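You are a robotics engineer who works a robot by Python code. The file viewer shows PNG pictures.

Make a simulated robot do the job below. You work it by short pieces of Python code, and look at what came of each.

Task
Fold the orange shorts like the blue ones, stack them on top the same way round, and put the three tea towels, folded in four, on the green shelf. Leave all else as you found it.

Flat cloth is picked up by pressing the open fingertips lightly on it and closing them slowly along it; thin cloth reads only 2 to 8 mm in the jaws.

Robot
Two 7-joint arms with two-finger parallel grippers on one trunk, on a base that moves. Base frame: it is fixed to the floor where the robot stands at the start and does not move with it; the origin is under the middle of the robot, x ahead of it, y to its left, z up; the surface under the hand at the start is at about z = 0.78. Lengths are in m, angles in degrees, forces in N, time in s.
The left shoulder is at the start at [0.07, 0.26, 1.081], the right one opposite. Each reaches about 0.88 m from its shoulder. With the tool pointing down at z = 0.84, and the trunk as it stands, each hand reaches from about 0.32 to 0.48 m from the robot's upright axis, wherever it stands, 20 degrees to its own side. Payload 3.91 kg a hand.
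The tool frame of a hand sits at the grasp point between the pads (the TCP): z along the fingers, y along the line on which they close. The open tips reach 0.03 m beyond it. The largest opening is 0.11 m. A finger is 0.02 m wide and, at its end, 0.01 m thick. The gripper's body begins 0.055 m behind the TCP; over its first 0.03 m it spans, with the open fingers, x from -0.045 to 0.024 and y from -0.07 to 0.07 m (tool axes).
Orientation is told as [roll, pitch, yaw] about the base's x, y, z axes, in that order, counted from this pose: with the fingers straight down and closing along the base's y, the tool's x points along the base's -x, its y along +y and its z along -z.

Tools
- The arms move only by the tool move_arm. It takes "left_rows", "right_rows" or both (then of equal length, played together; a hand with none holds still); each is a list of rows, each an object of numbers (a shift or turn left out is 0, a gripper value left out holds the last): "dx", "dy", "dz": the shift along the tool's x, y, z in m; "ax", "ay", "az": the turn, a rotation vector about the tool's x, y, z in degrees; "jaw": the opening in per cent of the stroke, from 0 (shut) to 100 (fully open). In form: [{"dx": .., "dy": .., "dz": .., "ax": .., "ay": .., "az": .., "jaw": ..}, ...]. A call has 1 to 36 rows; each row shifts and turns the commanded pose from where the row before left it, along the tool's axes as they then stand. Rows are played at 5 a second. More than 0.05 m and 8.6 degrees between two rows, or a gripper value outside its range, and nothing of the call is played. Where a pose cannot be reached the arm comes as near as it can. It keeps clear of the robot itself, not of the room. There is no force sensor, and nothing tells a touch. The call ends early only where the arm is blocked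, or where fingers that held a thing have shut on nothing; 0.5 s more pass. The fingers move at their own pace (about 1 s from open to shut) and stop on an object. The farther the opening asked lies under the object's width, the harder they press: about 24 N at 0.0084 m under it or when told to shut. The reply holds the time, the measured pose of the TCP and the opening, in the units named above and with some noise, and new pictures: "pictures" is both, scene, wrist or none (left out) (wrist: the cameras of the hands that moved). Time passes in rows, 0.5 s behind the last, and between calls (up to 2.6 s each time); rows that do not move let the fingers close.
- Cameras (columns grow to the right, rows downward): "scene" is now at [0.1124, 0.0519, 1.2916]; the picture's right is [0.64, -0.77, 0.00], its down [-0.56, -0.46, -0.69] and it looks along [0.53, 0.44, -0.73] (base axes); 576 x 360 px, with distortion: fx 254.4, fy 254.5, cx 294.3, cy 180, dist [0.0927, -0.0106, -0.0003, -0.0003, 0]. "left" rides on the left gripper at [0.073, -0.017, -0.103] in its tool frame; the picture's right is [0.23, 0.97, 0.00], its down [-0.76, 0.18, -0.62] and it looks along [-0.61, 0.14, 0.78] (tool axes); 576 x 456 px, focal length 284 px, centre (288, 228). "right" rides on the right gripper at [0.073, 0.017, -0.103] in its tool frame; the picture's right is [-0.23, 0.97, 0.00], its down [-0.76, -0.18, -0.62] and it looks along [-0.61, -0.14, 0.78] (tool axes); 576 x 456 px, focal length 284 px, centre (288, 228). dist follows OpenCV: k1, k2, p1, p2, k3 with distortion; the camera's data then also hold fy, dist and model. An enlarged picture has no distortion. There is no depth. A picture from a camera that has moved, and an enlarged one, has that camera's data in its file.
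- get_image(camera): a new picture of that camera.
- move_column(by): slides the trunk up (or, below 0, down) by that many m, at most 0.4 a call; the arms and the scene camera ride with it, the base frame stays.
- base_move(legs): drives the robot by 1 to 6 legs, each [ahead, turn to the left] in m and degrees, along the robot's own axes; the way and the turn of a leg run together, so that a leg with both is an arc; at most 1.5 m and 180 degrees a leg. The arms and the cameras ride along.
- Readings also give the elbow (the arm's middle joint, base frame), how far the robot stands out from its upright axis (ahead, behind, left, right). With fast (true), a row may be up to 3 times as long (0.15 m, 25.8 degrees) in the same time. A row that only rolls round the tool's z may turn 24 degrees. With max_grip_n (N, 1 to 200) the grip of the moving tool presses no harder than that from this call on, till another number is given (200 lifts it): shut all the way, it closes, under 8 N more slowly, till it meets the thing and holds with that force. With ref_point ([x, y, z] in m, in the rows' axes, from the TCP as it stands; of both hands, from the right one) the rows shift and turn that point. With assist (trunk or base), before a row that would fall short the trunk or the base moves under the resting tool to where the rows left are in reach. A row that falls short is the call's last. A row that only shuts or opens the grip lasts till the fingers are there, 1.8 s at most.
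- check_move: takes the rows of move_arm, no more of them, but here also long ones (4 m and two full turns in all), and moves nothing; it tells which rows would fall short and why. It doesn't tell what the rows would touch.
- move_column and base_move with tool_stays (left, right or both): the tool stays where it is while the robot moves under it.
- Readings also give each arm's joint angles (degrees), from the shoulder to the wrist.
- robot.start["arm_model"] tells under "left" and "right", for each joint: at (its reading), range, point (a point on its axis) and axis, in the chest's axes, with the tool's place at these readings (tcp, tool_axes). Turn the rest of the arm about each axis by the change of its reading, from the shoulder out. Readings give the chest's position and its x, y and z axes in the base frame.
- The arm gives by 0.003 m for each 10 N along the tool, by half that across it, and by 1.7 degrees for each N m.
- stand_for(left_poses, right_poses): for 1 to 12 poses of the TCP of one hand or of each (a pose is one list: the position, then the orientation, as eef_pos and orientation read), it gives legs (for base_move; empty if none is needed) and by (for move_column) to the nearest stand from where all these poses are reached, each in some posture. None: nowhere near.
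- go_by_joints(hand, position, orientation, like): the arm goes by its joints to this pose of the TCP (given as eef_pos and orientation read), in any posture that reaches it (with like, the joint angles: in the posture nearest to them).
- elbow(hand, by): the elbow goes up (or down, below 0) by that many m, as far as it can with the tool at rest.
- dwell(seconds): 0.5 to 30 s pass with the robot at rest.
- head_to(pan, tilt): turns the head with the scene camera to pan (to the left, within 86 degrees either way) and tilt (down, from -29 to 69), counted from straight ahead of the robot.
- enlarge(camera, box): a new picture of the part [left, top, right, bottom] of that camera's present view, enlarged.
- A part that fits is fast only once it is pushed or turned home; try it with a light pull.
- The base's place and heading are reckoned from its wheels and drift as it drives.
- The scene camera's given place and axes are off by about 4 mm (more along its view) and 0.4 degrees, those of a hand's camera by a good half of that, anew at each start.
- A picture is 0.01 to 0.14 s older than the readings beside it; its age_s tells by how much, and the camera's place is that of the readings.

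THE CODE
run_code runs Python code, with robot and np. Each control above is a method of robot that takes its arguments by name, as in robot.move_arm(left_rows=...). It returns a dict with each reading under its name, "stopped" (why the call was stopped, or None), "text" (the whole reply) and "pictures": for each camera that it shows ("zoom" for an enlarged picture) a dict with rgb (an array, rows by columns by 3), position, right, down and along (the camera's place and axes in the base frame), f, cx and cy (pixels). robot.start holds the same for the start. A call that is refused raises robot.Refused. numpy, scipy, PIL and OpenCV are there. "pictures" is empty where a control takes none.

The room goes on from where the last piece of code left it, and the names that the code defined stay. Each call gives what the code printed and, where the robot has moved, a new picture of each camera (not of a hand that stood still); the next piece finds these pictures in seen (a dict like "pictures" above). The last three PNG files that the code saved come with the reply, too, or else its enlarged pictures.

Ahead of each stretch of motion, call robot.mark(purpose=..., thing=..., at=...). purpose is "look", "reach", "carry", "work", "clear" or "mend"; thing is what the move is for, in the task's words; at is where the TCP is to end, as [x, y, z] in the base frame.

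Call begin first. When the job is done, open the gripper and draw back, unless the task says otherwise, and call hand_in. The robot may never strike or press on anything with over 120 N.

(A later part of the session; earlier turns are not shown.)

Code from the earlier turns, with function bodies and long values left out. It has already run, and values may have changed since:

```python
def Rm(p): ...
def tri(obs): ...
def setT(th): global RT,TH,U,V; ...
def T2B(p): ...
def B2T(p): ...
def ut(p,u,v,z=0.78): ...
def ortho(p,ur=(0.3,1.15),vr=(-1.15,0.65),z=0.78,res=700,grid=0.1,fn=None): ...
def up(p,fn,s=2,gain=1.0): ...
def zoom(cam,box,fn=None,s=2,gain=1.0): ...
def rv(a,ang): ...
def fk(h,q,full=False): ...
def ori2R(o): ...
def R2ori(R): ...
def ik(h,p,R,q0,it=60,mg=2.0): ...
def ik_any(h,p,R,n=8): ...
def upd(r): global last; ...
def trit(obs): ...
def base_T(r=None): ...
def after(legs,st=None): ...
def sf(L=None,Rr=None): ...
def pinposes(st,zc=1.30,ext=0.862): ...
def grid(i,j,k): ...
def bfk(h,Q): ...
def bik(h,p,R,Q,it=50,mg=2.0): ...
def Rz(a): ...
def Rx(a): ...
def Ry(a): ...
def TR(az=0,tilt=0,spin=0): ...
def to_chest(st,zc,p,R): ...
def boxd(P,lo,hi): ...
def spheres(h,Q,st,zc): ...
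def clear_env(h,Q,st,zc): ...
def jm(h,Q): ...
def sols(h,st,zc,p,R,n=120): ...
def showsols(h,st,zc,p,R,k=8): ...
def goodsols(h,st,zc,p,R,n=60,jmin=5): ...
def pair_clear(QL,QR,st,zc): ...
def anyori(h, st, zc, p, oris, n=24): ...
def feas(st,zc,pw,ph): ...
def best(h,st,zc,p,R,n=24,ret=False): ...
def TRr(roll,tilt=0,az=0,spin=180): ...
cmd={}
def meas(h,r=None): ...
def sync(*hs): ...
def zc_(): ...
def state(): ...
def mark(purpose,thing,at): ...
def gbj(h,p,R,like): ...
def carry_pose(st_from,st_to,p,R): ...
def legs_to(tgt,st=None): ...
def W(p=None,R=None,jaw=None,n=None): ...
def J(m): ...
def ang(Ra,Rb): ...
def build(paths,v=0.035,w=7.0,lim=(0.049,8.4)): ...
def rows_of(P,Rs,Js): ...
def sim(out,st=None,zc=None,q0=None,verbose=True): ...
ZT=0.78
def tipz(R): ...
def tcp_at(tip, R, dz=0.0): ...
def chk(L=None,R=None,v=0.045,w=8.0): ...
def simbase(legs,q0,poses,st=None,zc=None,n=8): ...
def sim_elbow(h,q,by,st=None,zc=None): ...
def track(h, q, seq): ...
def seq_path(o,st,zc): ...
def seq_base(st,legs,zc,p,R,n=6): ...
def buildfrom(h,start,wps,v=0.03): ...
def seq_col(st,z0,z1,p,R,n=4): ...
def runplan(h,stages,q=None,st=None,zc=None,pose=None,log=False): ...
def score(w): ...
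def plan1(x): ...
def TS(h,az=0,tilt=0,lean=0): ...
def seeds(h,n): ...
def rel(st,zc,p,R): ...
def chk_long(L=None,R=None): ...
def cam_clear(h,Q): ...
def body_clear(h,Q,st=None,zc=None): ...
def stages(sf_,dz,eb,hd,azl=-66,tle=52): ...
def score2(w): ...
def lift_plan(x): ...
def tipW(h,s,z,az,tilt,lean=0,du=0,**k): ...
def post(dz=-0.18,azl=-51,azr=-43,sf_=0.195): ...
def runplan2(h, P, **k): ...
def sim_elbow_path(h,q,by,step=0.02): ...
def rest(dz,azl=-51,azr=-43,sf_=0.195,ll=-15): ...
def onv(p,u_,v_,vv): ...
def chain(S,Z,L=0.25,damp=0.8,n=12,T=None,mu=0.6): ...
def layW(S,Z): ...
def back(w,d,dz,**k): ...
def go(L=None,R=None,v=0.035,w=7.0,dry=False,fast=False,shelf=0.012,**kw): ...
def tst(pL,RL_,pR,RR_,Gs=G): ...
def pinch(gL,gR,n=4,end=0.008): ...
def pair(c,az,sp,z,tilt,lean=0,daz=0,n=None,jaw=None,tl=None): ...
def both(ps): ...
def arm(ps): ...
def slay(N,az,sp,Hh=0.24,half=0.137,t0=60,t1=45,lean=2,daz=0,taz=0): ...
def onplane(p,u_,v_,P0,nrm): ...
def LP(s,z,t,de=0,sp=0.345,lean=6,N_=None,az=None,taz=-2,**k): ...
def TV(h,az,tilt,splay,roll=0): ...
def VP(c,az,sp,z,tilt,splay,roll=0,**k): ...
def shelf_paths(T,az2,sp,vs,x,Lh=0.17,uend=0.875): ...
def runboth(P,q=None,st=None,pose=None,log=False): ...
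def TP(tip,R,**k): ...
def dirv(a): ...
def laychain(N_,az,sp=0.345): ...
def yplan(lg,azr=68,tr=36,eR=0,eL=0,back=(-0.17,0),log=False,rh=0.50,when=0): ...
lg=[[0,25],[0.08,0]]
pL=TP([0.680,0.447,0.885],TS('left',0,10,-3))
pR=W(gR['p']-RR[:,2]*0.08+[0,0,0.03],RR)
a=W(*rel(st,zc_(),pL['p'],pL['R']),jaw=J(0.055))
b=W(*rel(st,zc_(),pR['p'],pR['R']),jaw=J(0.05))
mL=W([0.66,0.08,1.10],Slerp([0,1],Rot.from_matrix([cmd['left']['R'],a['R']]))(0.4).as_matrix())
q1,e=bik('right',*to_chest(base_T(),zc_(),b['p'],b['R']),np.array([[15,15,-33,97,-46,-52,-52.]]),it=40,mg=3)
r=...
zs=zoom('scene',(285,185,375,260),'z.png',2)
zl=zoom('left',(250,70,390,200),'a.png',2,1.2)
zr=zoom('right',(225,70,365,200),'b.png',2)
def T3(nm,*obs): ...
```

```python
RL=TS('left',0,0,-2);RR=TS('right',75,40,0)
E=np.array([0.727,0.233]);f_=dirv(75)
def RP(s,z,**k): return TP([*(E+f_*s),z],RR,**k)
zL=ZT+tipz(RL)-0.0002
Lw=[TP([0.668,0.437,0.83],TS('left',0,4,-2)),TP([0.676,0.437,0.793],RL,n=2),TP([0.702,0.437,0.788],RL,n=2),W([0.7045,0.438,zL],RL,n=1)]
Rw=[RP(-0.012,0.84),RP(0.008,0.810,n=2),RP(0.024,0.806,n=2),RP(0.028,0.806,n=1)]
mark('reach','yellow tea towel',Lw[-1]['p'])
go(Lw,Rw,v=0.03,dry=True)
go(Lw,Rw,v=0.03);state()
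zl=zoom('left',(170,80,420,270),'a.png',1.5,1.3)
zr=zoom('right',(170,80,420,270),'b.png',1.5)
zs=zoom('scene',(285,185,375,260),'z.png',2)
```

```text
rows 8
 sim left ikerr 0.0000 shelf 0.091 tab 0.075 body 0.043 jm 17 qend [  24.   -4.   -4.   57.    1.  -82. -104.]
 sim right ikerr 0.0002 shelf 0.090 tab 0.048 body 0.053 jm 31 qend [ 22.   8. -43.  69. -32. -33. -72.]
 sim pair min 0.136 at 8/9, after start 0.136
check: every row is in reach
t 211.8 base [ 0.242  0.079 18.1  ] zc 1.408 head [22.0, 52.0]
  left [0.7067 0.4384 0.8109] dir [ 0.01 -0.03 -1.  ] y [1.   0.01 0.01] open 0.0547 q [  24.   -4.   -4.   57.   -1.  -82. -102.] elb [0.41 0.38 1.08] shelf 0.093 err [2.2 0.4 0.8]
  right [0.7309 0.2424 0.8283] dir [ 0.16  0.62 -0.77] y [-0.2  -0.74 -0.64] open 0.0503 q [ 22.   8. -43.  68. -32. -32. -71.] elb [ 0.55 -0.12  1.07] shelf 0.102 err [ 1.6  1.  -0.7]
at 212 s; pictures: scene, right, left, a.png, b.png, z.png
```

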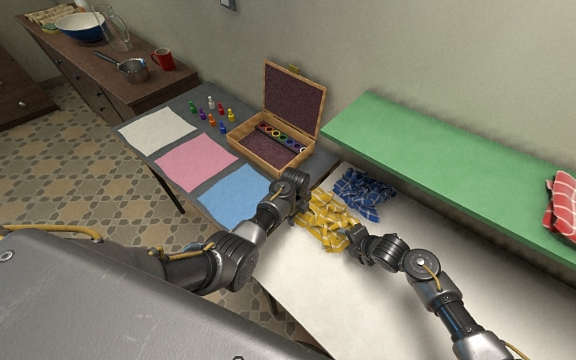

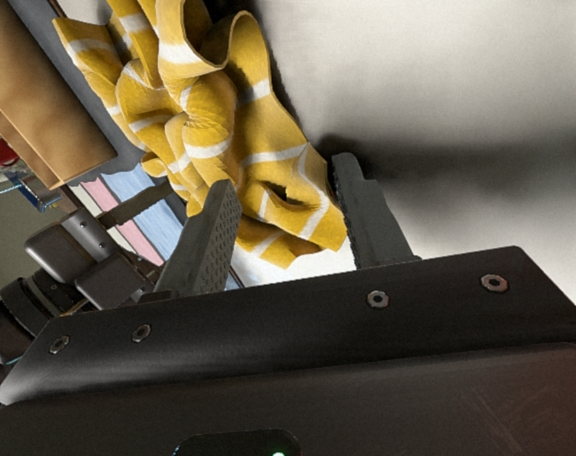

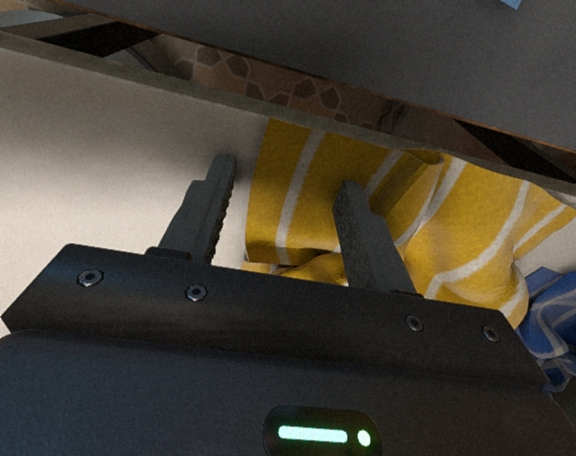

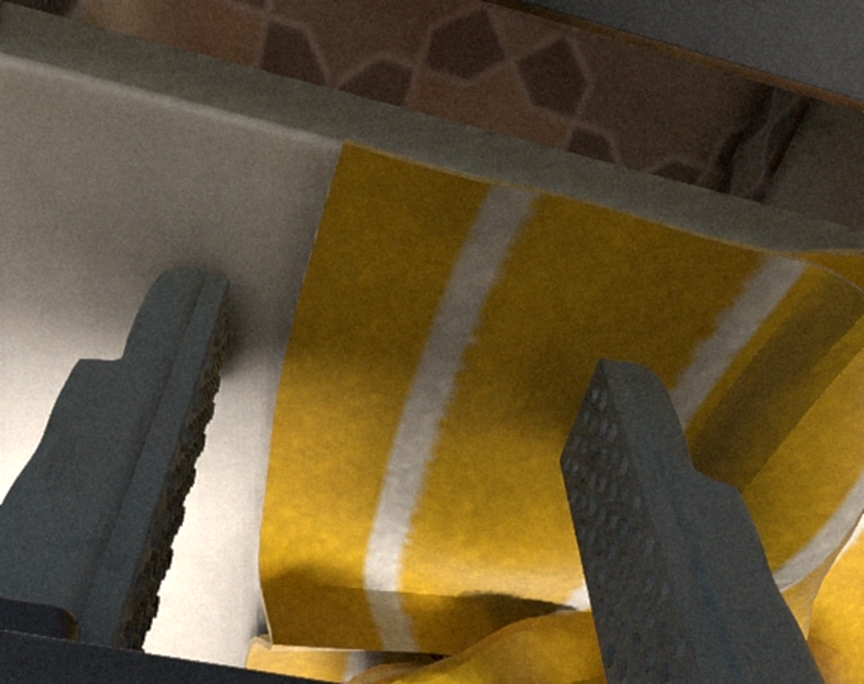

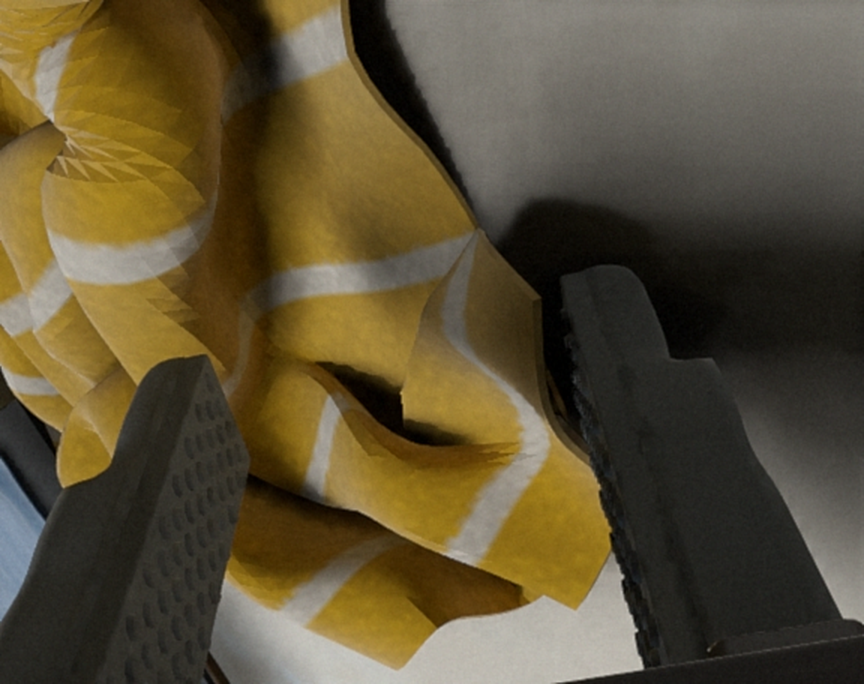

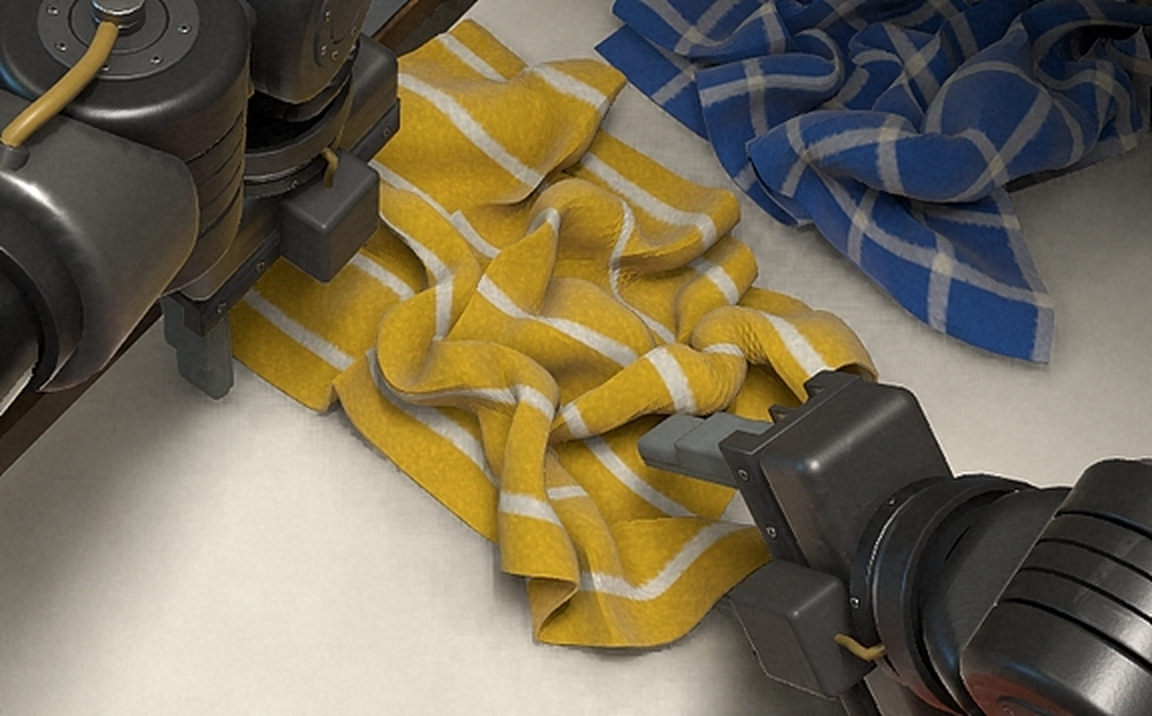

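```python
mark('work','yellow tea towel',[0.7165,0.438,0.81])
Lw=[W([0.7055,0.438,0.8094],n=1),W([0.7165,0.438,0.8094],jaw=J(0.014),n=8),W(jaw=0,n=1)]
Rw=[W(n=1),RP(0.026,0.7965,jaw=J(0.014),n=8),RP(0.025,0.794,jaw=0,n=1)]
go(Lw,Rw);state()
zl=zoom('left',(170,80,420,270),'a.png',1.5,1.3)
zr=zoom('right',(170,80,420,270),'b.png',1.5)
```

```text
t 214.3 base [ 0.242  0.079 18.   ] zc 1.408 head [22.0, 52.0]
  left [0.7188 0.4381 0.8107] dir [ 0.   -0.03 -1.  ] y [1. 0. 0.] open 0.0053 q [  27.   -4.   -4.   53.   -1.  -80. -102.] elb [0.42 0.38 1.08] shelf 0.084 err [2.3 0.1 1.3]
  right [0.7297 0.2396 0.8165] dir [ 0.17  0.62 -0.76] y [-0.2  -0.74 -0.65] open 0.0021 q [ 22.   8. -44.  66. -30. -30. -72.] elb [ 0.55 -0.12  1.07] shelf 0.111 err [ 1.3  1.  -0.5]
at 214 s; pictures: scene, right, left, a.png, b.png
```

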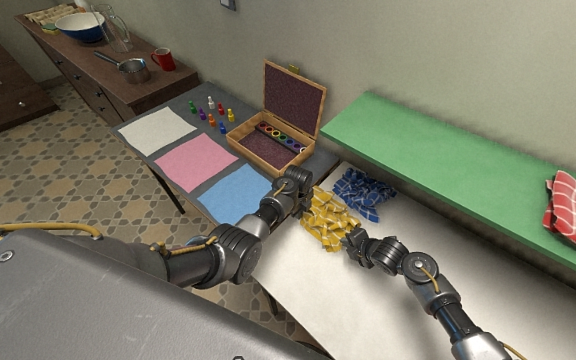

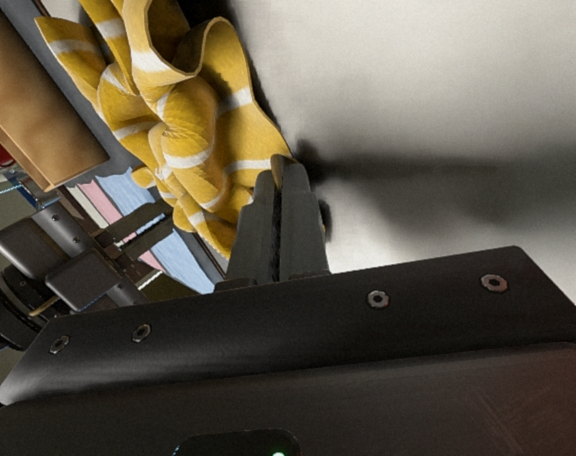

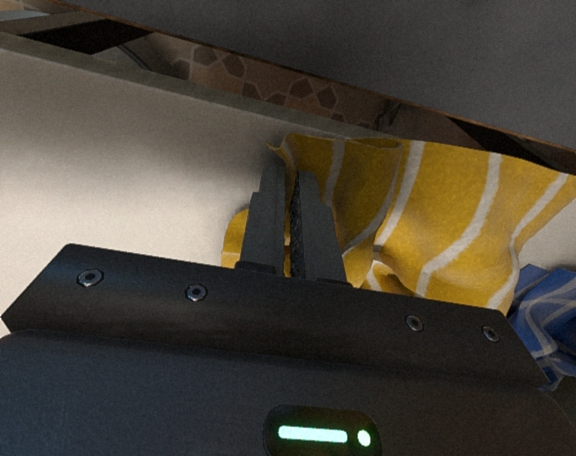

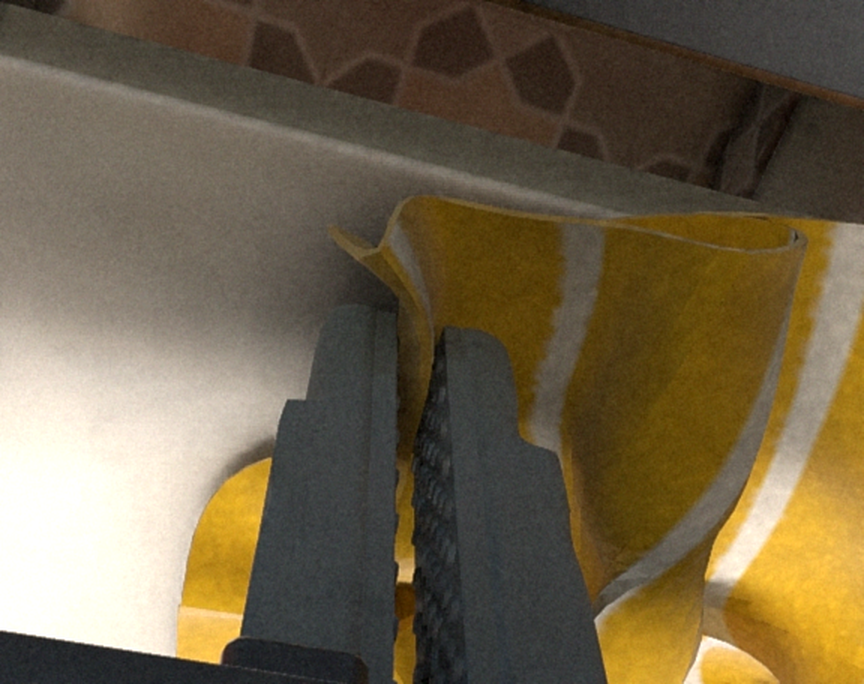

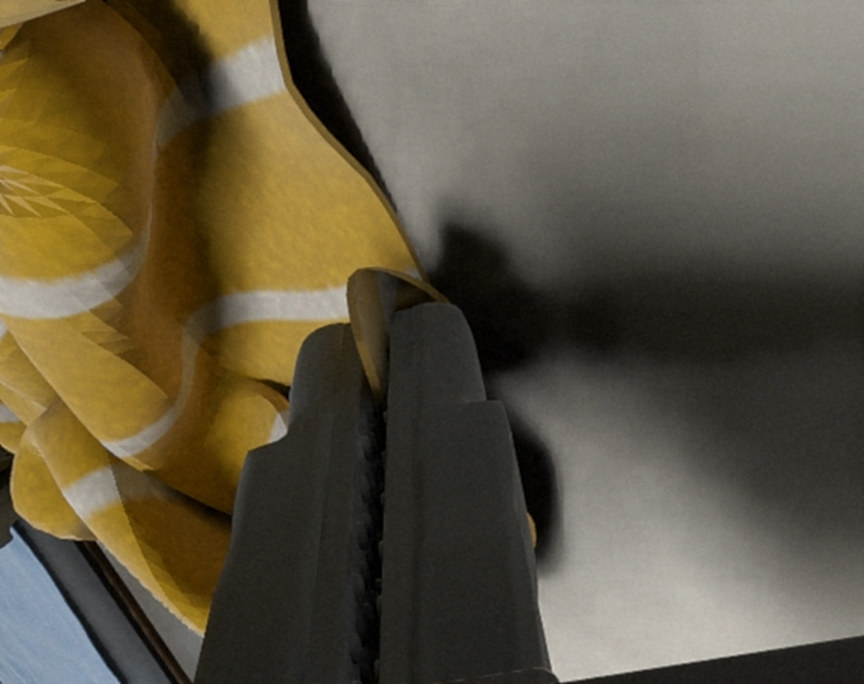

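```python
def ychain(rh,th,back,dN,daz,eL=0,eR=0,dz=0,log=False,zh=1.07,rN=0.52,dh=2):
    st=base_T()
    l1=[TP([0.70,0.43,0.88],TS('left',4,12,-4)),TP([0.715,0.215,0.88],TS('right',45,35,3))]
    hang=pair(st[:2]+rh*dirv(st[2]+dh),st[2],0.32,zh,th,6)
    sb=after(back,st);N_=sb[:2]+rN*dirv(sb[2]+dN)
    dn,bk=laychain(N_,sb[2]+daz)
    P=[arm([l1,hang]),('ride',back),('elbow','left',eL),('elbow','right',eR),('col',dz),arm(dn),arm(bk)]
    return runboth(P,log=log),P,N_,sb
out=[]
for rh,th in((0.50,48),(0.53,52),(0.53,42)):
  for back in([[-0.17,-6]],[[-0.19,-3]]):
    for dN,daz in((-8,4),(-4,2),(0,0),(-4,-2)):
      for eL in (0,0.08):
        r,P,N_,sb=ychain(rh,th,back,dN,daz,eL)
        out.append((round(min(score2(r['left'][0]),score2(r['right'][0])),1),rh,th,back,dN,daz,eL,N_.round(2),r['left'][0].round(3),r['right'][0].round(3)))
out.sort(key=lambda o:-o[0])
for o in out[:12]: print(o)
o=out[0];ychain(*o[1:7],log=True);
```

```text
(np.float64(12.5), 0.5, 48, [[-0.17, -6]], -8, 4, 0.08, array([0.6 , 0.07]), array([ 0.   ,  0.083,  0.021, 10.084,  0.092]), array([0.004, 0.079, 0.028, 9.628, 0.05 ]))
(np.float64(10.9), 0.5, 48, [[-0.17, -6]], -8, 4, 0, array([0.6 , 0.07]), array([ 0.   ,  0.083,  0.019, 10.008,  0.092]), array([0.004, 0.079, 0.028, 9.628, 0.05 ]))
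(np.float64(9.9), 0.5, 48, [[-0.19, -3]], -8, 4, 0, array([0.58, 0.09]), array([ 0.   ,  0.083,  0.019, 10.134,  0.092]), array([0.005, 0.079, 0.028, 9.266, 0.05 ]))
(np.float64(9.9), 0.5, 48, [[-0.19, -3]], -8, 4, 0.08, array([0.58, 0.09]), array([ 0.   ,  0.083,  0.021, 10.205,  0.092]), array([0.005, 0.079, 0.028, 9.266, 0.05 ]))
(np.float64(9.0), 0.5, 48, [[-0.17, -6]], 0, 0, 0, array([0.59, 0.14]), array([0.003, 0.083, 0.032, 3.   , 0.092]), array([ 0.   ,  0.079,  0.028, 11.311,  0.05 ]))
(np.float64(9.0), 0.5, 48, [[-0.17, -6]], 0, 0, 0.08, array([0.59, 0.14]), array([0.003, 0.083, 0.031, 3.   , 0.092]), array([ 0.   ,  0.079,  0.028, 11.311,  0.05 ]))
(np.float64(9.0), 0.5, 48, [[-0.17, -6]], -4, -2, 0, array([0.59, 0.11]), array([0.001, 0.083, 0.032, 3.   , 0.092]), array([0.   , 0.079, 0.028, 3.   , 0.05 ]))
(np.float64(9.0), 0.5, 48, [[-0.17, -6]], -4, -2, 0.08, array([0.59, 0.11]), array([0.   , 0.083, 0.031, 3.   , 0.092]), array([0.   , 0.079, 0.028, 3.   , 0.05 ]))
(np.float64(9.0), 0.5, 48, [[-0.19, -3]], 0, 0, 0, array([0.56, 0.16]), array([0.003, 0.083, 0.032, 3.   , 0.092]), array([ 0.   ,  0.079,  0.028, 11.364,  0.05 ]))
(np.float64(9.0), 0.5, 48, [[-0.19, -3]], 0, 0, 0.08, array([0.56, 0.16]), array([0.003, 0.083, 0.031, 3.   , 0.092]), array([ 0.   ,  0.079,  0.028, 11.364,  0.05 ]))
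(np.float64(9.0), 0.5, 48, [[-0.19, -3]], -4, -2, 0, array([0.57, 0.13]), array([0.001, 0.083, 0.032, 3.   , 0.092]), array([0.   , 0.079, 0.028, 3.   , 0.05 ]))
(np.float64(9.0), 0.5, 48, [[-0.19, -3]], -4, -2, 0.08, array([0.57, 0.13]), array([0.   , 0.083, 0.031, 3.   , 0.092]), array([0.   , 0.079, 0.028, 3.   , 0.05 ]))
    left arm [ 0.24  0.08 18.  ] 1.41 [ 0.     0.083  0.04  10.524  0.106] [  9.  22. -29. 133. -14. -87. -36.] elb [0.27 0.5  1.06]
    left ride [ 0.08  0.04 12.  ] 1.41 [ 0.     0.201  0.04  10.524  0.22 ] [  9.  22. -29. 133. -14. -87. -36.] elb [0.15 0.45 1.06]
    left elbow [ 0.08  0.04 12.  ] 1.41 [ 0.     0.307  0.031 10.521  0.298] [ 29.  39. -64. 133.  17. -87. -33.] elb [0.21 0.55 1.14]
    left arm [ 0.08  0.04 12.  ] 1.41 [ 0.     0.151  0.021 10.084  0.1  ] [  62.   13. -112.   64.  -15.  -42.   38.] elb [0.4  0.43 1.22]
    left arm [ 0.08  0.04 12.  ] 1.41 [ 0.     0.161  0.053 35.669  0.092] [  58.   14. -100.   70.  -48.  -28.   49.] elb [0.39 0.43 1.2 ]
    right arm [ 0.24  0.08 18.  ] 1.41 [ 0.     0.079  0.028 12.257  0.05 ] [ 49.  37. -91. 132.  26. -91. -21.] elb [ 0.68 -0.26  1.2 ]
    right ride [ 0.08  0.04 12.  ] 1.41 [ 0.     0.112  0.028 12.257  0.298] [ 49.  37. -91. 132.  26. -91. -21.] elb [ 0.48 -0.35  1.2 ]
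    right arm [ 0.08  0.04 12.  ] 1.41 [0.004 0.09  0.036 9.628 0.1  ] [ 44.  27. -71.  63. -12. -31.  -7.] elb [ 0.48 -0.29  1.16]
    right arm [ 0.08  0.04 12.  ] 1.41 [ 0.     0.1    0.053 29.223  0.092] [ 42.  29. -63.  67. -55. -34.  11.] elb [ 0.47 -0.31  1.16]
at 214 s; pictures: none, as the robot has not moved
```

```python
r,P,N_,sb=ychain(0.505,49,[[-0.17,-6]],-8,4,0)
Lw,Rw=P[0][1]['left'],P[0][1]['right']
mark('work','yellow tea towel',Lw[-1]['p'])
go(Lw,Rw,v=0.03,w=6,dry=True)
go(Lw,Rw,v=0.03,w=6);state()
mark('carry','yellow tea towel',carry_pose(base_T(),after([[-0.17,-6]]),Lw[-1]['p'],Lw[-1]['R'])[0])
```

```text
rows 14
 sim left ikerr 0.0003 shelf 0.083 tab 0.075 body 0.037 jm 11 qend [ 14.  28. -37. 133. -11. -86. -29.]
 sim right ikerr 0.0003 shelf 0.076 tab 0.035 body 0.030 jm 13 qend [ 55.  37. -99. 131.  29. -90. -18.]
 sim pair min 0.141 at 0/15, after start 0.150
check: every row is in reach
t 218.7 base [ 0.242  0.079 18.1  ] zc 1.408 head [22.0, 52.0]
  left [0.646  0.4001 1.0893] dir [ 0.74  0.16 -0.66] y [0.6  0.28 0.75] open 0.0025 q [ 17.  31. -44. 133.  -2. -86. -32.] elb [0.29 0.56 1.1 ] shelf 0.172 err [ 1.4  0.8 -0.3]
  right [0.7465 0.0916 1.0884] dir [ 0.69  0.3  -0.65] y [-0.65 -0.13 -0.75] open 0.0019 q [  56.   36. -101.  131.   32.  -90.  -19.] elb [ 0.7  -0.25  1.22] shelf 0.077 err [ 1.7  0.5 -1.2]
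at 219 s; pictures: scene, right, left
```

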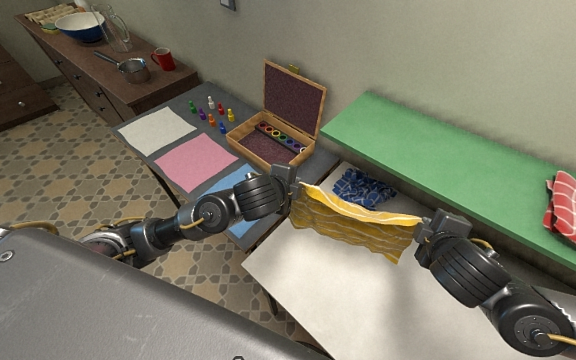

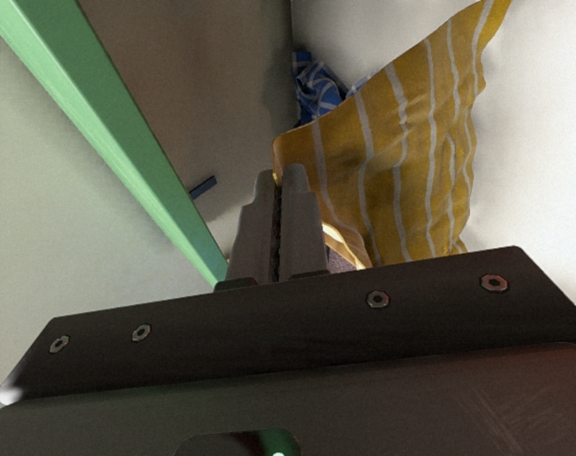

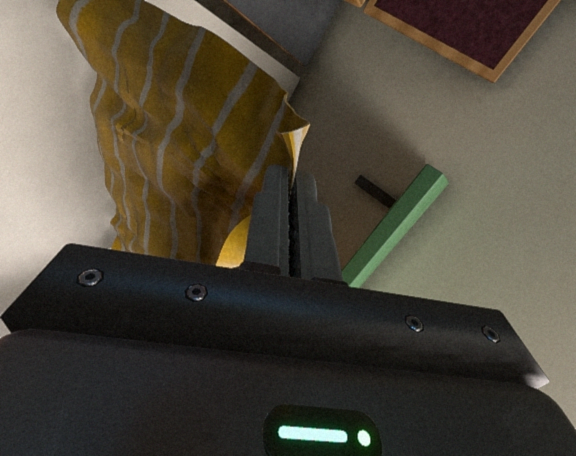

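```python
zl=zoom('left',(210,80,370,230),'a.png',1.5,1.3)
zr=zoom('right',(200,100,370,260),'b.png',1.5)
zs=zoom('scene',(270,165,440,275),'z.png',2)
```

```text
at 221 s; pictures: a.png, b.png, z.png
```

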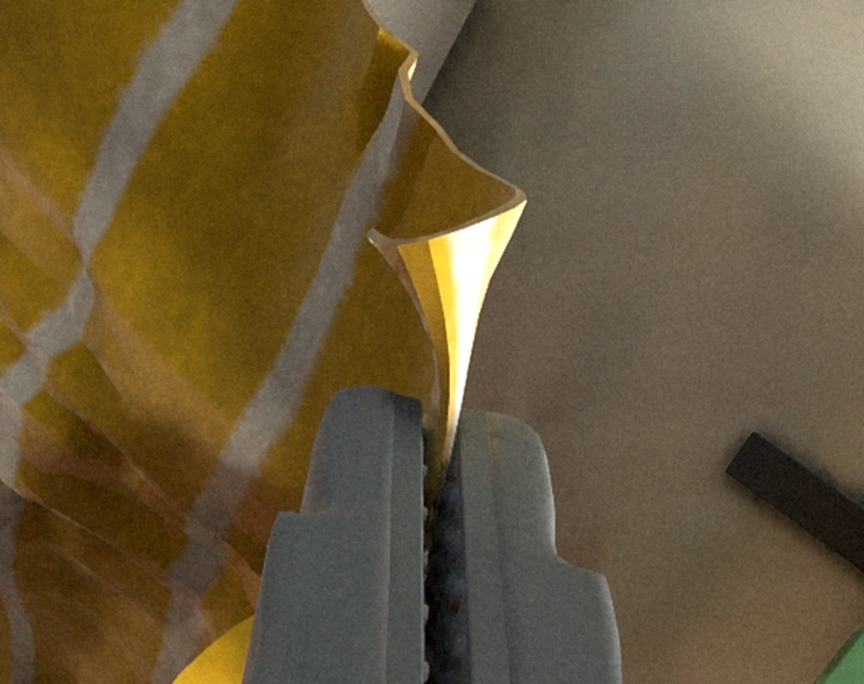

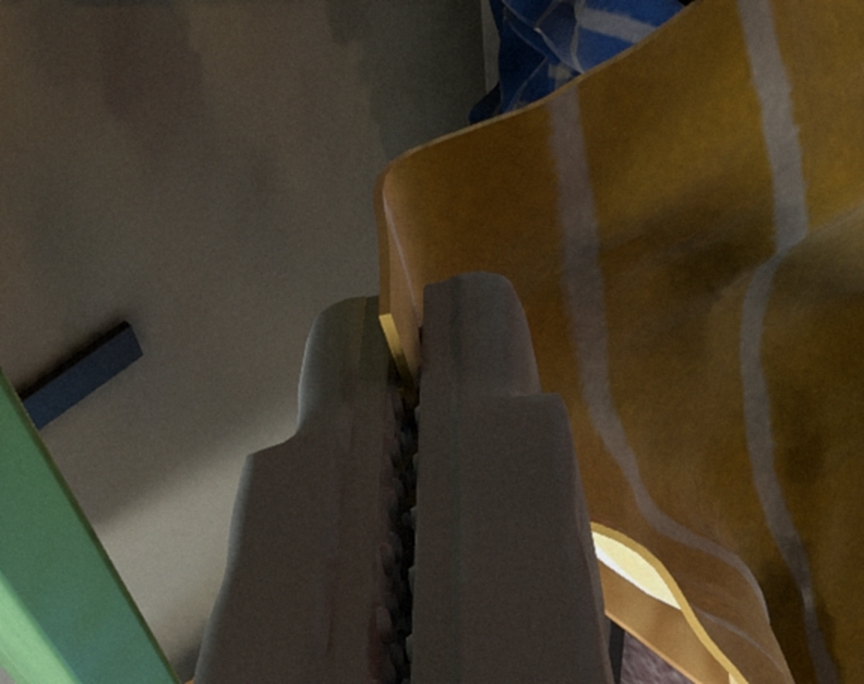

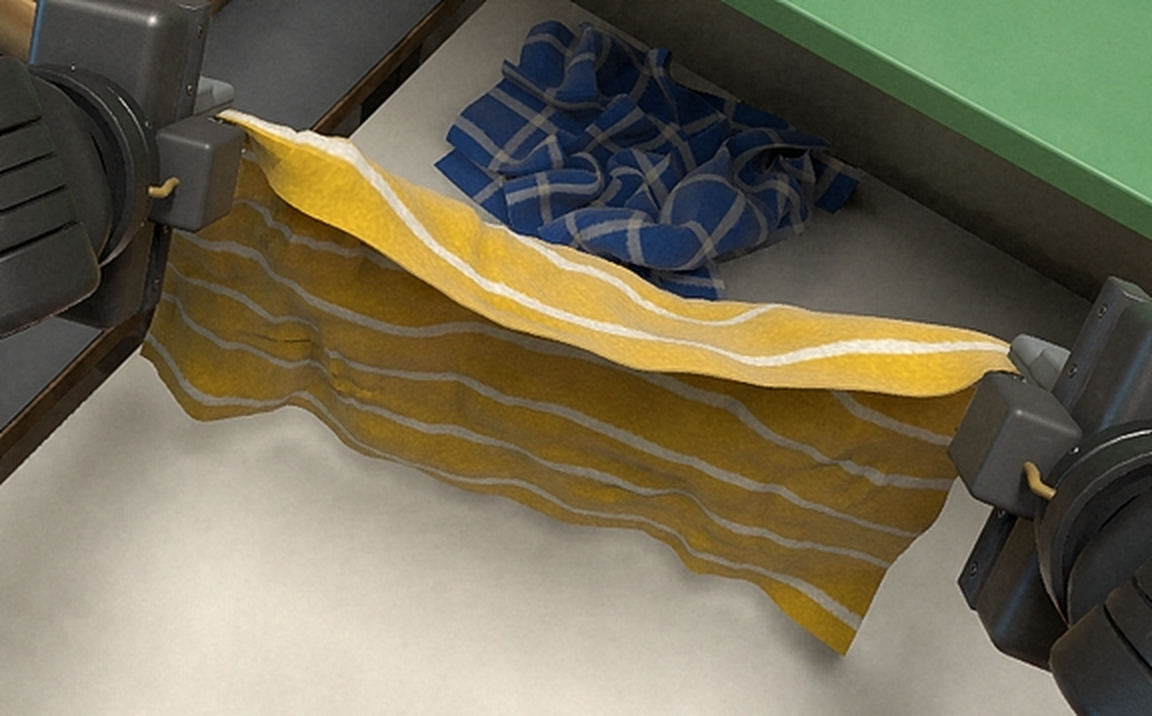

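```python
r=upd(robot.base_move(legs=[[-0.17,-6]]));sync()
r=upd(robot.head_to(pan=0,tilt=56));state()
zs=zoom('scene',(190,130,400,290),'z.png',2)
pl_=robot.get_image(camera='left')['pictures']['left'];pr_=robot.get_image(camera='right')['pictures']['right']
up(pl_,'a.png',1.5,1.3);up(pr_,'b.png',1.5)
```

```text
t 224.5 base [ 0.081  0.04  12.   ] zc 1.408 head [0.0, 56.0]
  left [0.5145 0.3128 1.0891] dir [ 0.75  0.09 -0.66] y [0.63 0.21 0.75] open 0.0025 q [ 17.  31. -44. 133.  -2. -86. -32.] elb [0.18 0.51 1.1 ] shelf 0.299 err [-1.1 -0.3  0.5]
  right [ 0.5821 -0.0045  1.0883] dir [ 0.72  0.23 -0.65] y [-0.66 -0.06 -0.75] open 0.0019 q [  56.   36. -101.  131.   32.  -90.  -19.] elb [ 0.5  -0.34  1.22] shelf 0.233 err [-1.1 -0.4  0.5]
at 225 s; pictures: scene, right, left, z.png, a.png, b.png
```

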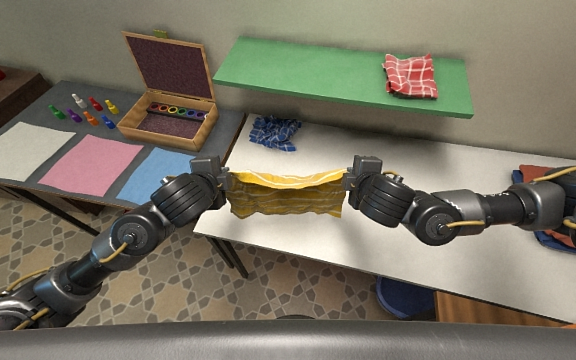

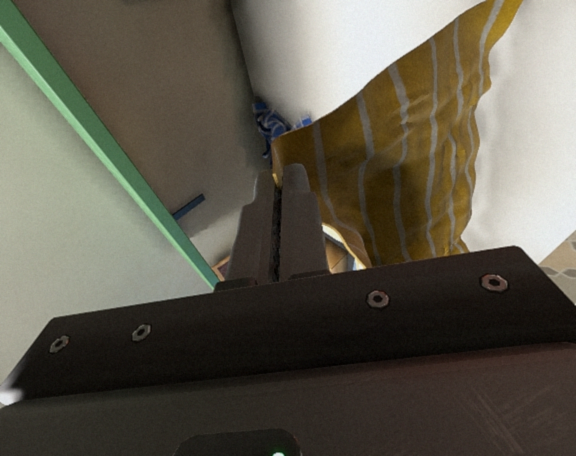

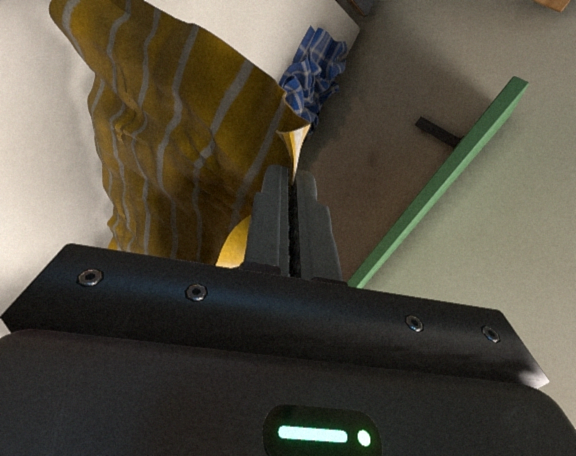

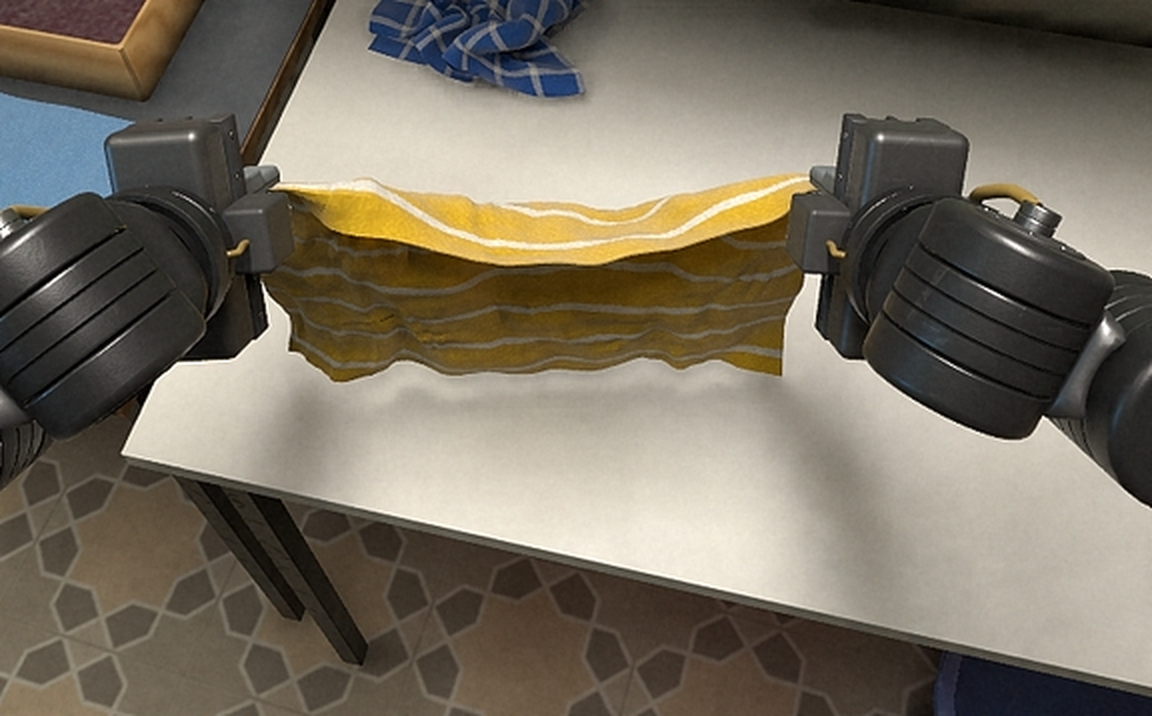

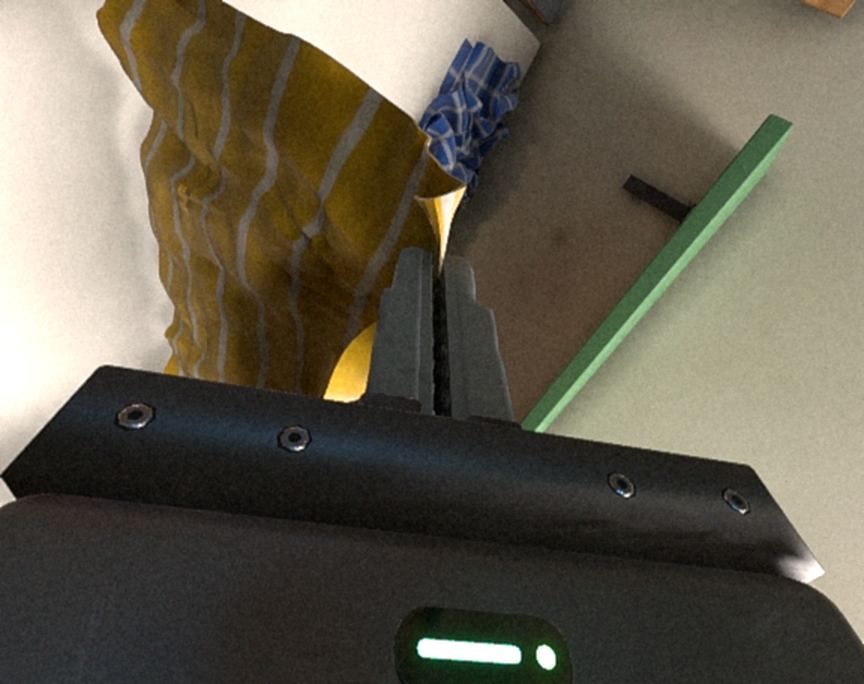

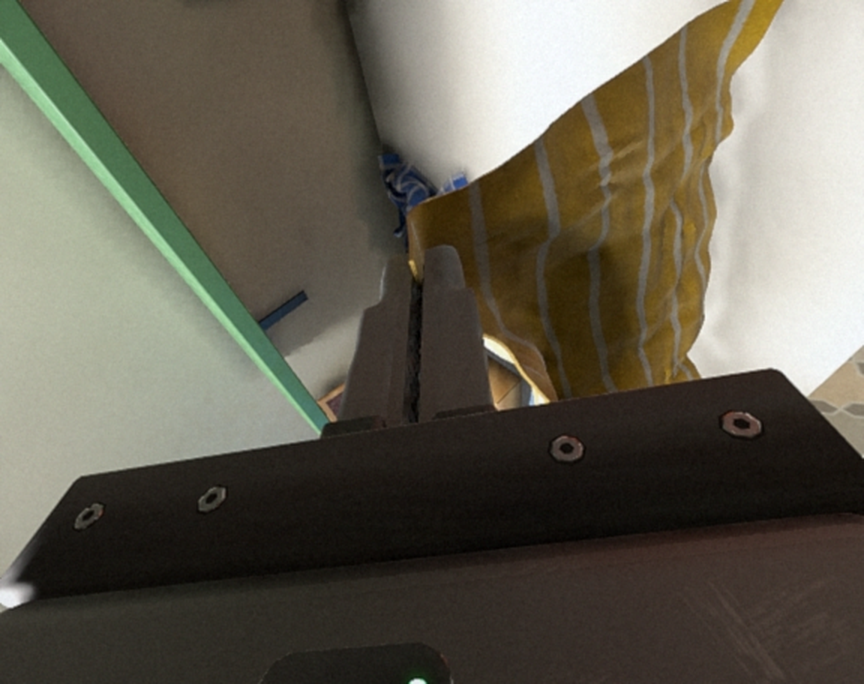

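```python
print(trit([(zs,783/2,355/2),(pr_,752/1.5,0)]))
print(trit([(zs,335/2,382/2),(pl_,100/1.5,14/1.5)]))
print(trit([(zs,298/2,340/2),(pl_,130/1.5,0)]))
tl=cmd['left']['p']+cmd['left']['R'][:,2]*0.03;tr=cmd['right']['p']+cmd['right']['R'][:,2]*0.03;print(tl,tr,np.linalg.norm(tl-tr))
for zz in(0.83,0.85): print(ut(zs,288/2,350/2,zz),ut(zs,781/2,377/2,zz),ut(zs,560/2,370/2,zz))
def lay2(N_,az,eL=0,eR=0,sp=0.345,log=False,dz=0):
    dn,bk=laychain(N_,az,sp)
    return runboth([('elbow','left',eL),('elbow','right',eR),('col',dz),arm(dn),arm(bk)],log=log)
out=[]
for N_ in([0.60,0.07],[0.595,0.09],[0.59,0.11],[0.60,0.09]):
  for az in(12,15,18):
    for dz in(0,-0.03):
        r=lay2(N_,az,dz=dz);out.append((round(min(score2(r['left'][0]),score2(r['right'][0])),1),N_,az,dz,r['left'][0].round(3),r['right'][0].round(3)))
out.sort(key=lambda o:-o[0])
for o in out[:12]: print(o)
```

```text
(array([ 0.6039, -0.0104,  0.8545]), [[np.float64(2.6), np.float64(6.8)], [np.float64(-16.8), np.float64(9.7)]])
(array([0.5316, 0.3155, 0.8294]), [[np.float64(-1.1), np.float64(3.0)], [np.float64(7.1), np.float64(3.7)]])
(array([0.5284, 0.3338, 0.8828]), [[np.float64(-2.3), np.float64(6.8)], [np.float64(17.0), np.float64(9.3)]])
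[0.53804364 0.31567303 1.06883395] [0.6048235  0.00258253 1.06818678] 0.3201337694440093
[0.5544 0.3585 0.83  ] [ 0.6089 -0.0082  0.83  ] [0.5805 0.154  0.83  ]
[0.5452 0.3509 0.85  ] [ 0.5983 -0.0064  0.85  ] [0.5707 0.1516 0.85  ]
(np.float64(12.0), [0.59, 0.11], 15, -0.03, array([0.   , 0.153, 0.02 , 6.483, 0.092]), array([0.003, 0.095, 0.025, 6.536, 0.092]))
(np.float64(11.8), [0.6, 0.09], 12, -0.03, array([0.   , 0.138, 0.023, 8.101, 0.092]), array([0.004, 0.094, 0.025, 5.811, 0.092]))
(np.float64(11.4), [0.59, 0.11], 12, -0.03, array([0.   , 0.145, 0.026, 7.694, 0.092]), array([0.001, 0.099, 0.025, 5.446, 0.092]))
(np.float64(10.0), [0.6, 0.09], 18, 0, array([ 0.   ,  0.154,  0.018, 10.665,  0.092]), array([ 0.003,  0.085,  0.041, 11.275,  0.092]))
(np.float64(9.4), [0.595, 0.09], 18, 0, array([ 0.   ,  0.157,  0.017, 10.3  ,  0.092]), array([ 0.004,  0.088,  0.041, 11.19 ,  0.092]))
(np.float64(9.1), [0.595, 0.09], 12, -0.03, array([0.   , 0.142, 0.023, 7.544, 0.092]), array([0.005, 0.097, 0.025, 5.144, 0.092]))
(np.float64(9.0), [0.59, 0.11], 12, 0, array([0.001, 0.145, 0.029, 3.   , 0.092]), array([0.003, 0.099, 0.039, 3.   , 0.092]))
(np.float64(7.6), [0.6, 0.07], 15, -0.03, array([0.   , 0.146, 0.014, 7.394, 0.092]), array([0.003, 0.09 , 0.025, 5.857, 0.092]))
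(np.float64(7.5), [0.6, 0.07], 18, 0, array([ 0.   ,  0.154,  0.014, 10.265,  0.092]), array([ 0.003,  0.085,  0.039, 10.387,  0.092]))
(np.float64(5.4), [0.6, 0.09], 18, -0.03, array([0.   , 0.154, 0.012, 7.142, 0.092]), array([0.   , 0.085, 0.025, 7.604, 0.092]))
(np.float64(4.9), [0.595, 0.09], 18, -0.03, array([0.   , 0.157, 0.011, 6.765, 0.092]), array([0.001, 0.088, 0.025, 7.522, 0.092]))
(np.float64(4.6), [0.59, 0.11], 18, -0.03, array([0.   , 0.161, 0.014, 6.103, 0.092]), array([0.007, 0.092, 0.025, 7.712, 0.092]))
at 225 s; pictures: none, as the robot has not moved
```

```python
N=np.array([0.595,0.095]);AZ1=17;SP1=0.34
dn=[LP(-0.035,0.262,51,sp=SP1),LP(0.03,0.21,48,sp=SP1),LP(0.11,0.15,46,sp=SP1),LP(0.18,0.092,45,sp=SP1)]
bk=[LP(0.125,0.088,34,sp=SP1),LP(0.07,0.06,22,sp=SP1),LP(0.025,0.028,12,sp=SP1)]
L_,R_=both(dn)
go(L_,R_,v=0.025,w=5,dry=True)
print(chk_long([(s[0]['p'],s[0]['R']) for s in dn+bk],[(s[1]['p'],s[1]['R']) for s in dn+bk]))
```

```text
rows 17
 sim left ikerr 0.0003 shelf 0.151 tab 0.105 body 0.018 jm 10 qend [  64.   15. -115.   68.  -14.  -44.   41.]
 sim right ikerr 0.0016 shelf 0.084 tab 0.105 body 0.031 jm 10 qend [ 55.  26. -94.  64.  -9. -31.  11.]
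 sim pair min 0.247 at 0/18, after start 0.264
check: every row is in reach
every row is in reach
at 227 s; pictures: scene
```

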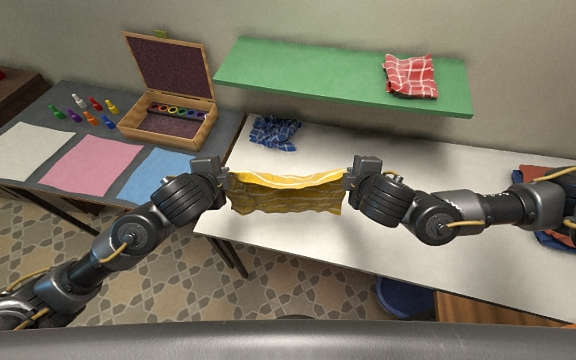

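```python
mark('work','yellow tea towel',L_[-1]['p'])
L_[0]['n']=6
go(L_,R_,v=0.025,w=5);state()
zs=zoom('scene',(190,110,420,270),'z.png',2)
ortho(zs,(0.48,0.85),(-0.17,0.37),z=0.784,res=1800,grid=0.05,fn='o.png')
```

```text
t 232.0 base [ 0.081  0.04  12.   ] zc 1.407 head [0.0, 56.0]
  left [0.6961 0.3066 0.8923] dir [ 0.7   0.11 -0.7 ] y [0.66 0.25 0.71] open 0.0025 q [  64.   16. -115.   68.  -14.  -44.   40.] elb [0.4  0.45 1.23] shelf 0.151 err [-0.3 -0.2 -0.8]
  right [ 0.7965 -0.0226  0.8928] dir [ 0.67  0.25 -0.7 ] y [-0.7  -0.11 -0.7 ] open 0.0019 q [ 42.  24. -65.  63. -11. -34. -14.] elb [ 0.47 -0.27  1.15] shelf 0.092 err [-0.4 -0.1 -0.3]
at 232 s; pictures: scene, right, left, z.png, o.png
```

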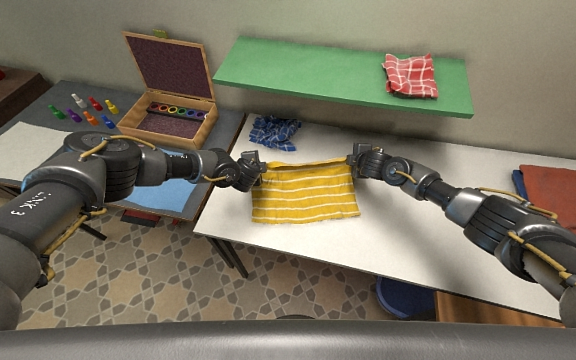

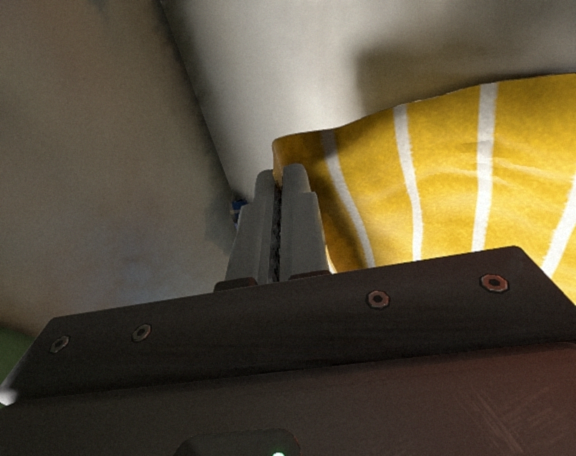

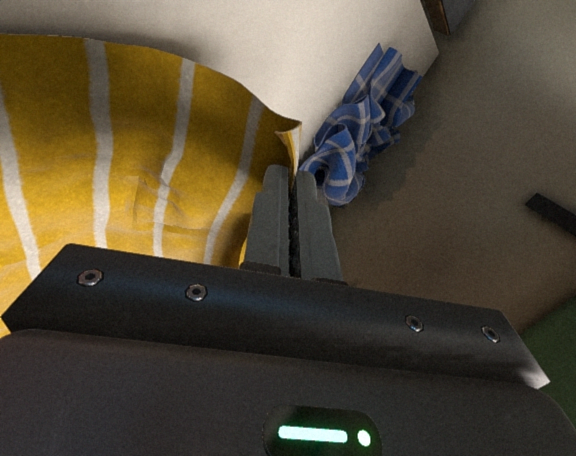

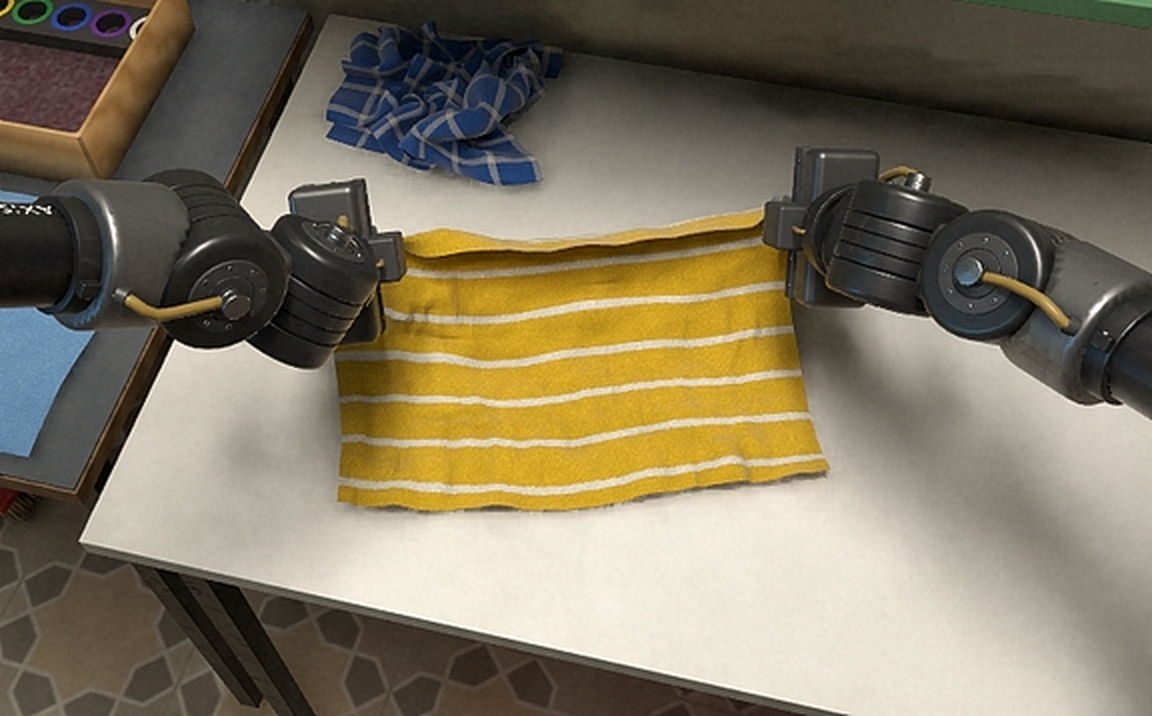

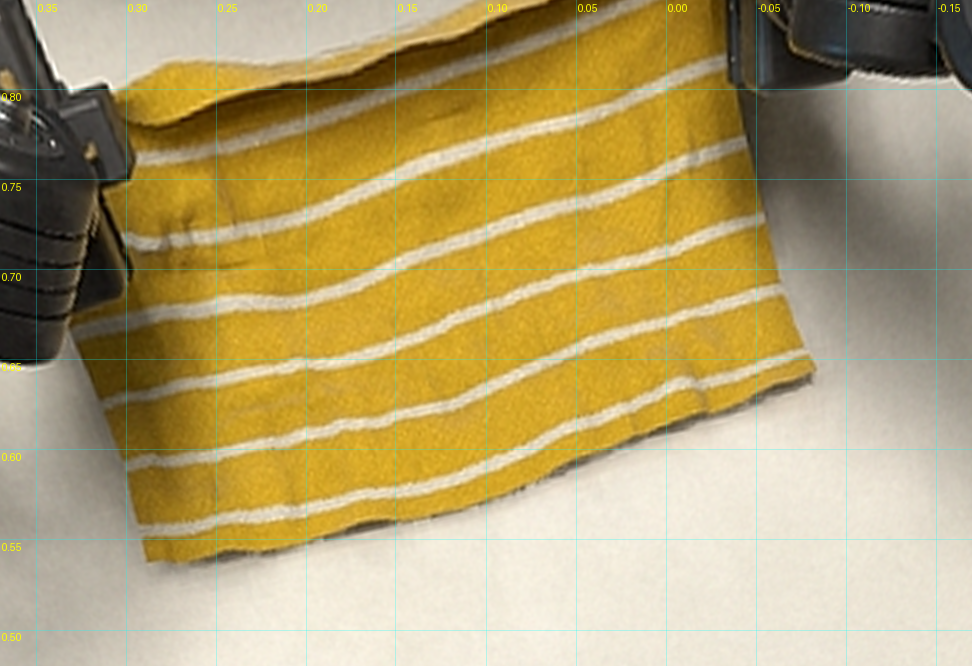

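```python
N=np.array([0.591,0.094]);AZ1=15.3
def LP2(s,z,t,ds=0.0,**k):
    a=LP(s-ds,z,t,sp=SP1,**k)[0];b=LP(s+ds,z,t,sp=SP1,**k)[1];return [a,b]
for ts in((42,40,44),(38,32,42),(34,26,40)):
    bk=[LP2(0.122,0.09,ts[0]),LP2(0.06,0.058,ts[1],0.002),LP2(0.007,0.018,ts[2],0.003)]
    L_,R_=both(bk);go(L_,R_,v=0.022,w=5,dry=True)
```

```text
rows 12
 sim left ikerr 0.0003 shelf 0.151 tab 0.033 body 0.053 jm 14 qend [  57.   15. -133.   86.    7.  -63.   40.]
 sim right ikerr 0.0003 shelf 0.093 tab 0.033 body 0.053 jm 47 qend [ 23.  35. -76.  86.  15. -42. -20.]
 sim pair min 0.268 at 0/13, after start 0.269
check: every row is in reach
rows 11
 sim left ikerr 0.0002 shelf 0.151 tab 0.037 body 0.053 jm 17 qend [  56.   16. -130.   86.    3.  -62.   40.]
 sim right ikerr 0.0002 shelf 0.093 tab 0.037 body 0.053 jm 47 qend [ 24.  35. -74.  86.  10. -43. -18.]
 sim pair min 0.268 at 0/12, after start 0.270
check: every row is in reach
rows 11
 sim left ikerr 0.0002 shelf 0.151 tab 0.040 body 0.053 jm 20 qend [  56.   18. -127.   87.   -1.  -60.   41.]
 sim right ikerr 0.0003 shelf 0.093 tab 0.040 body 0.053 jm 44 qend [ 24.  35. -72.  87.   5. -44. -16.]
 sim pair min 0.268 at 0/12, after start 0.270
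check: every row is in reach
at 232 s; pictures: scene
```

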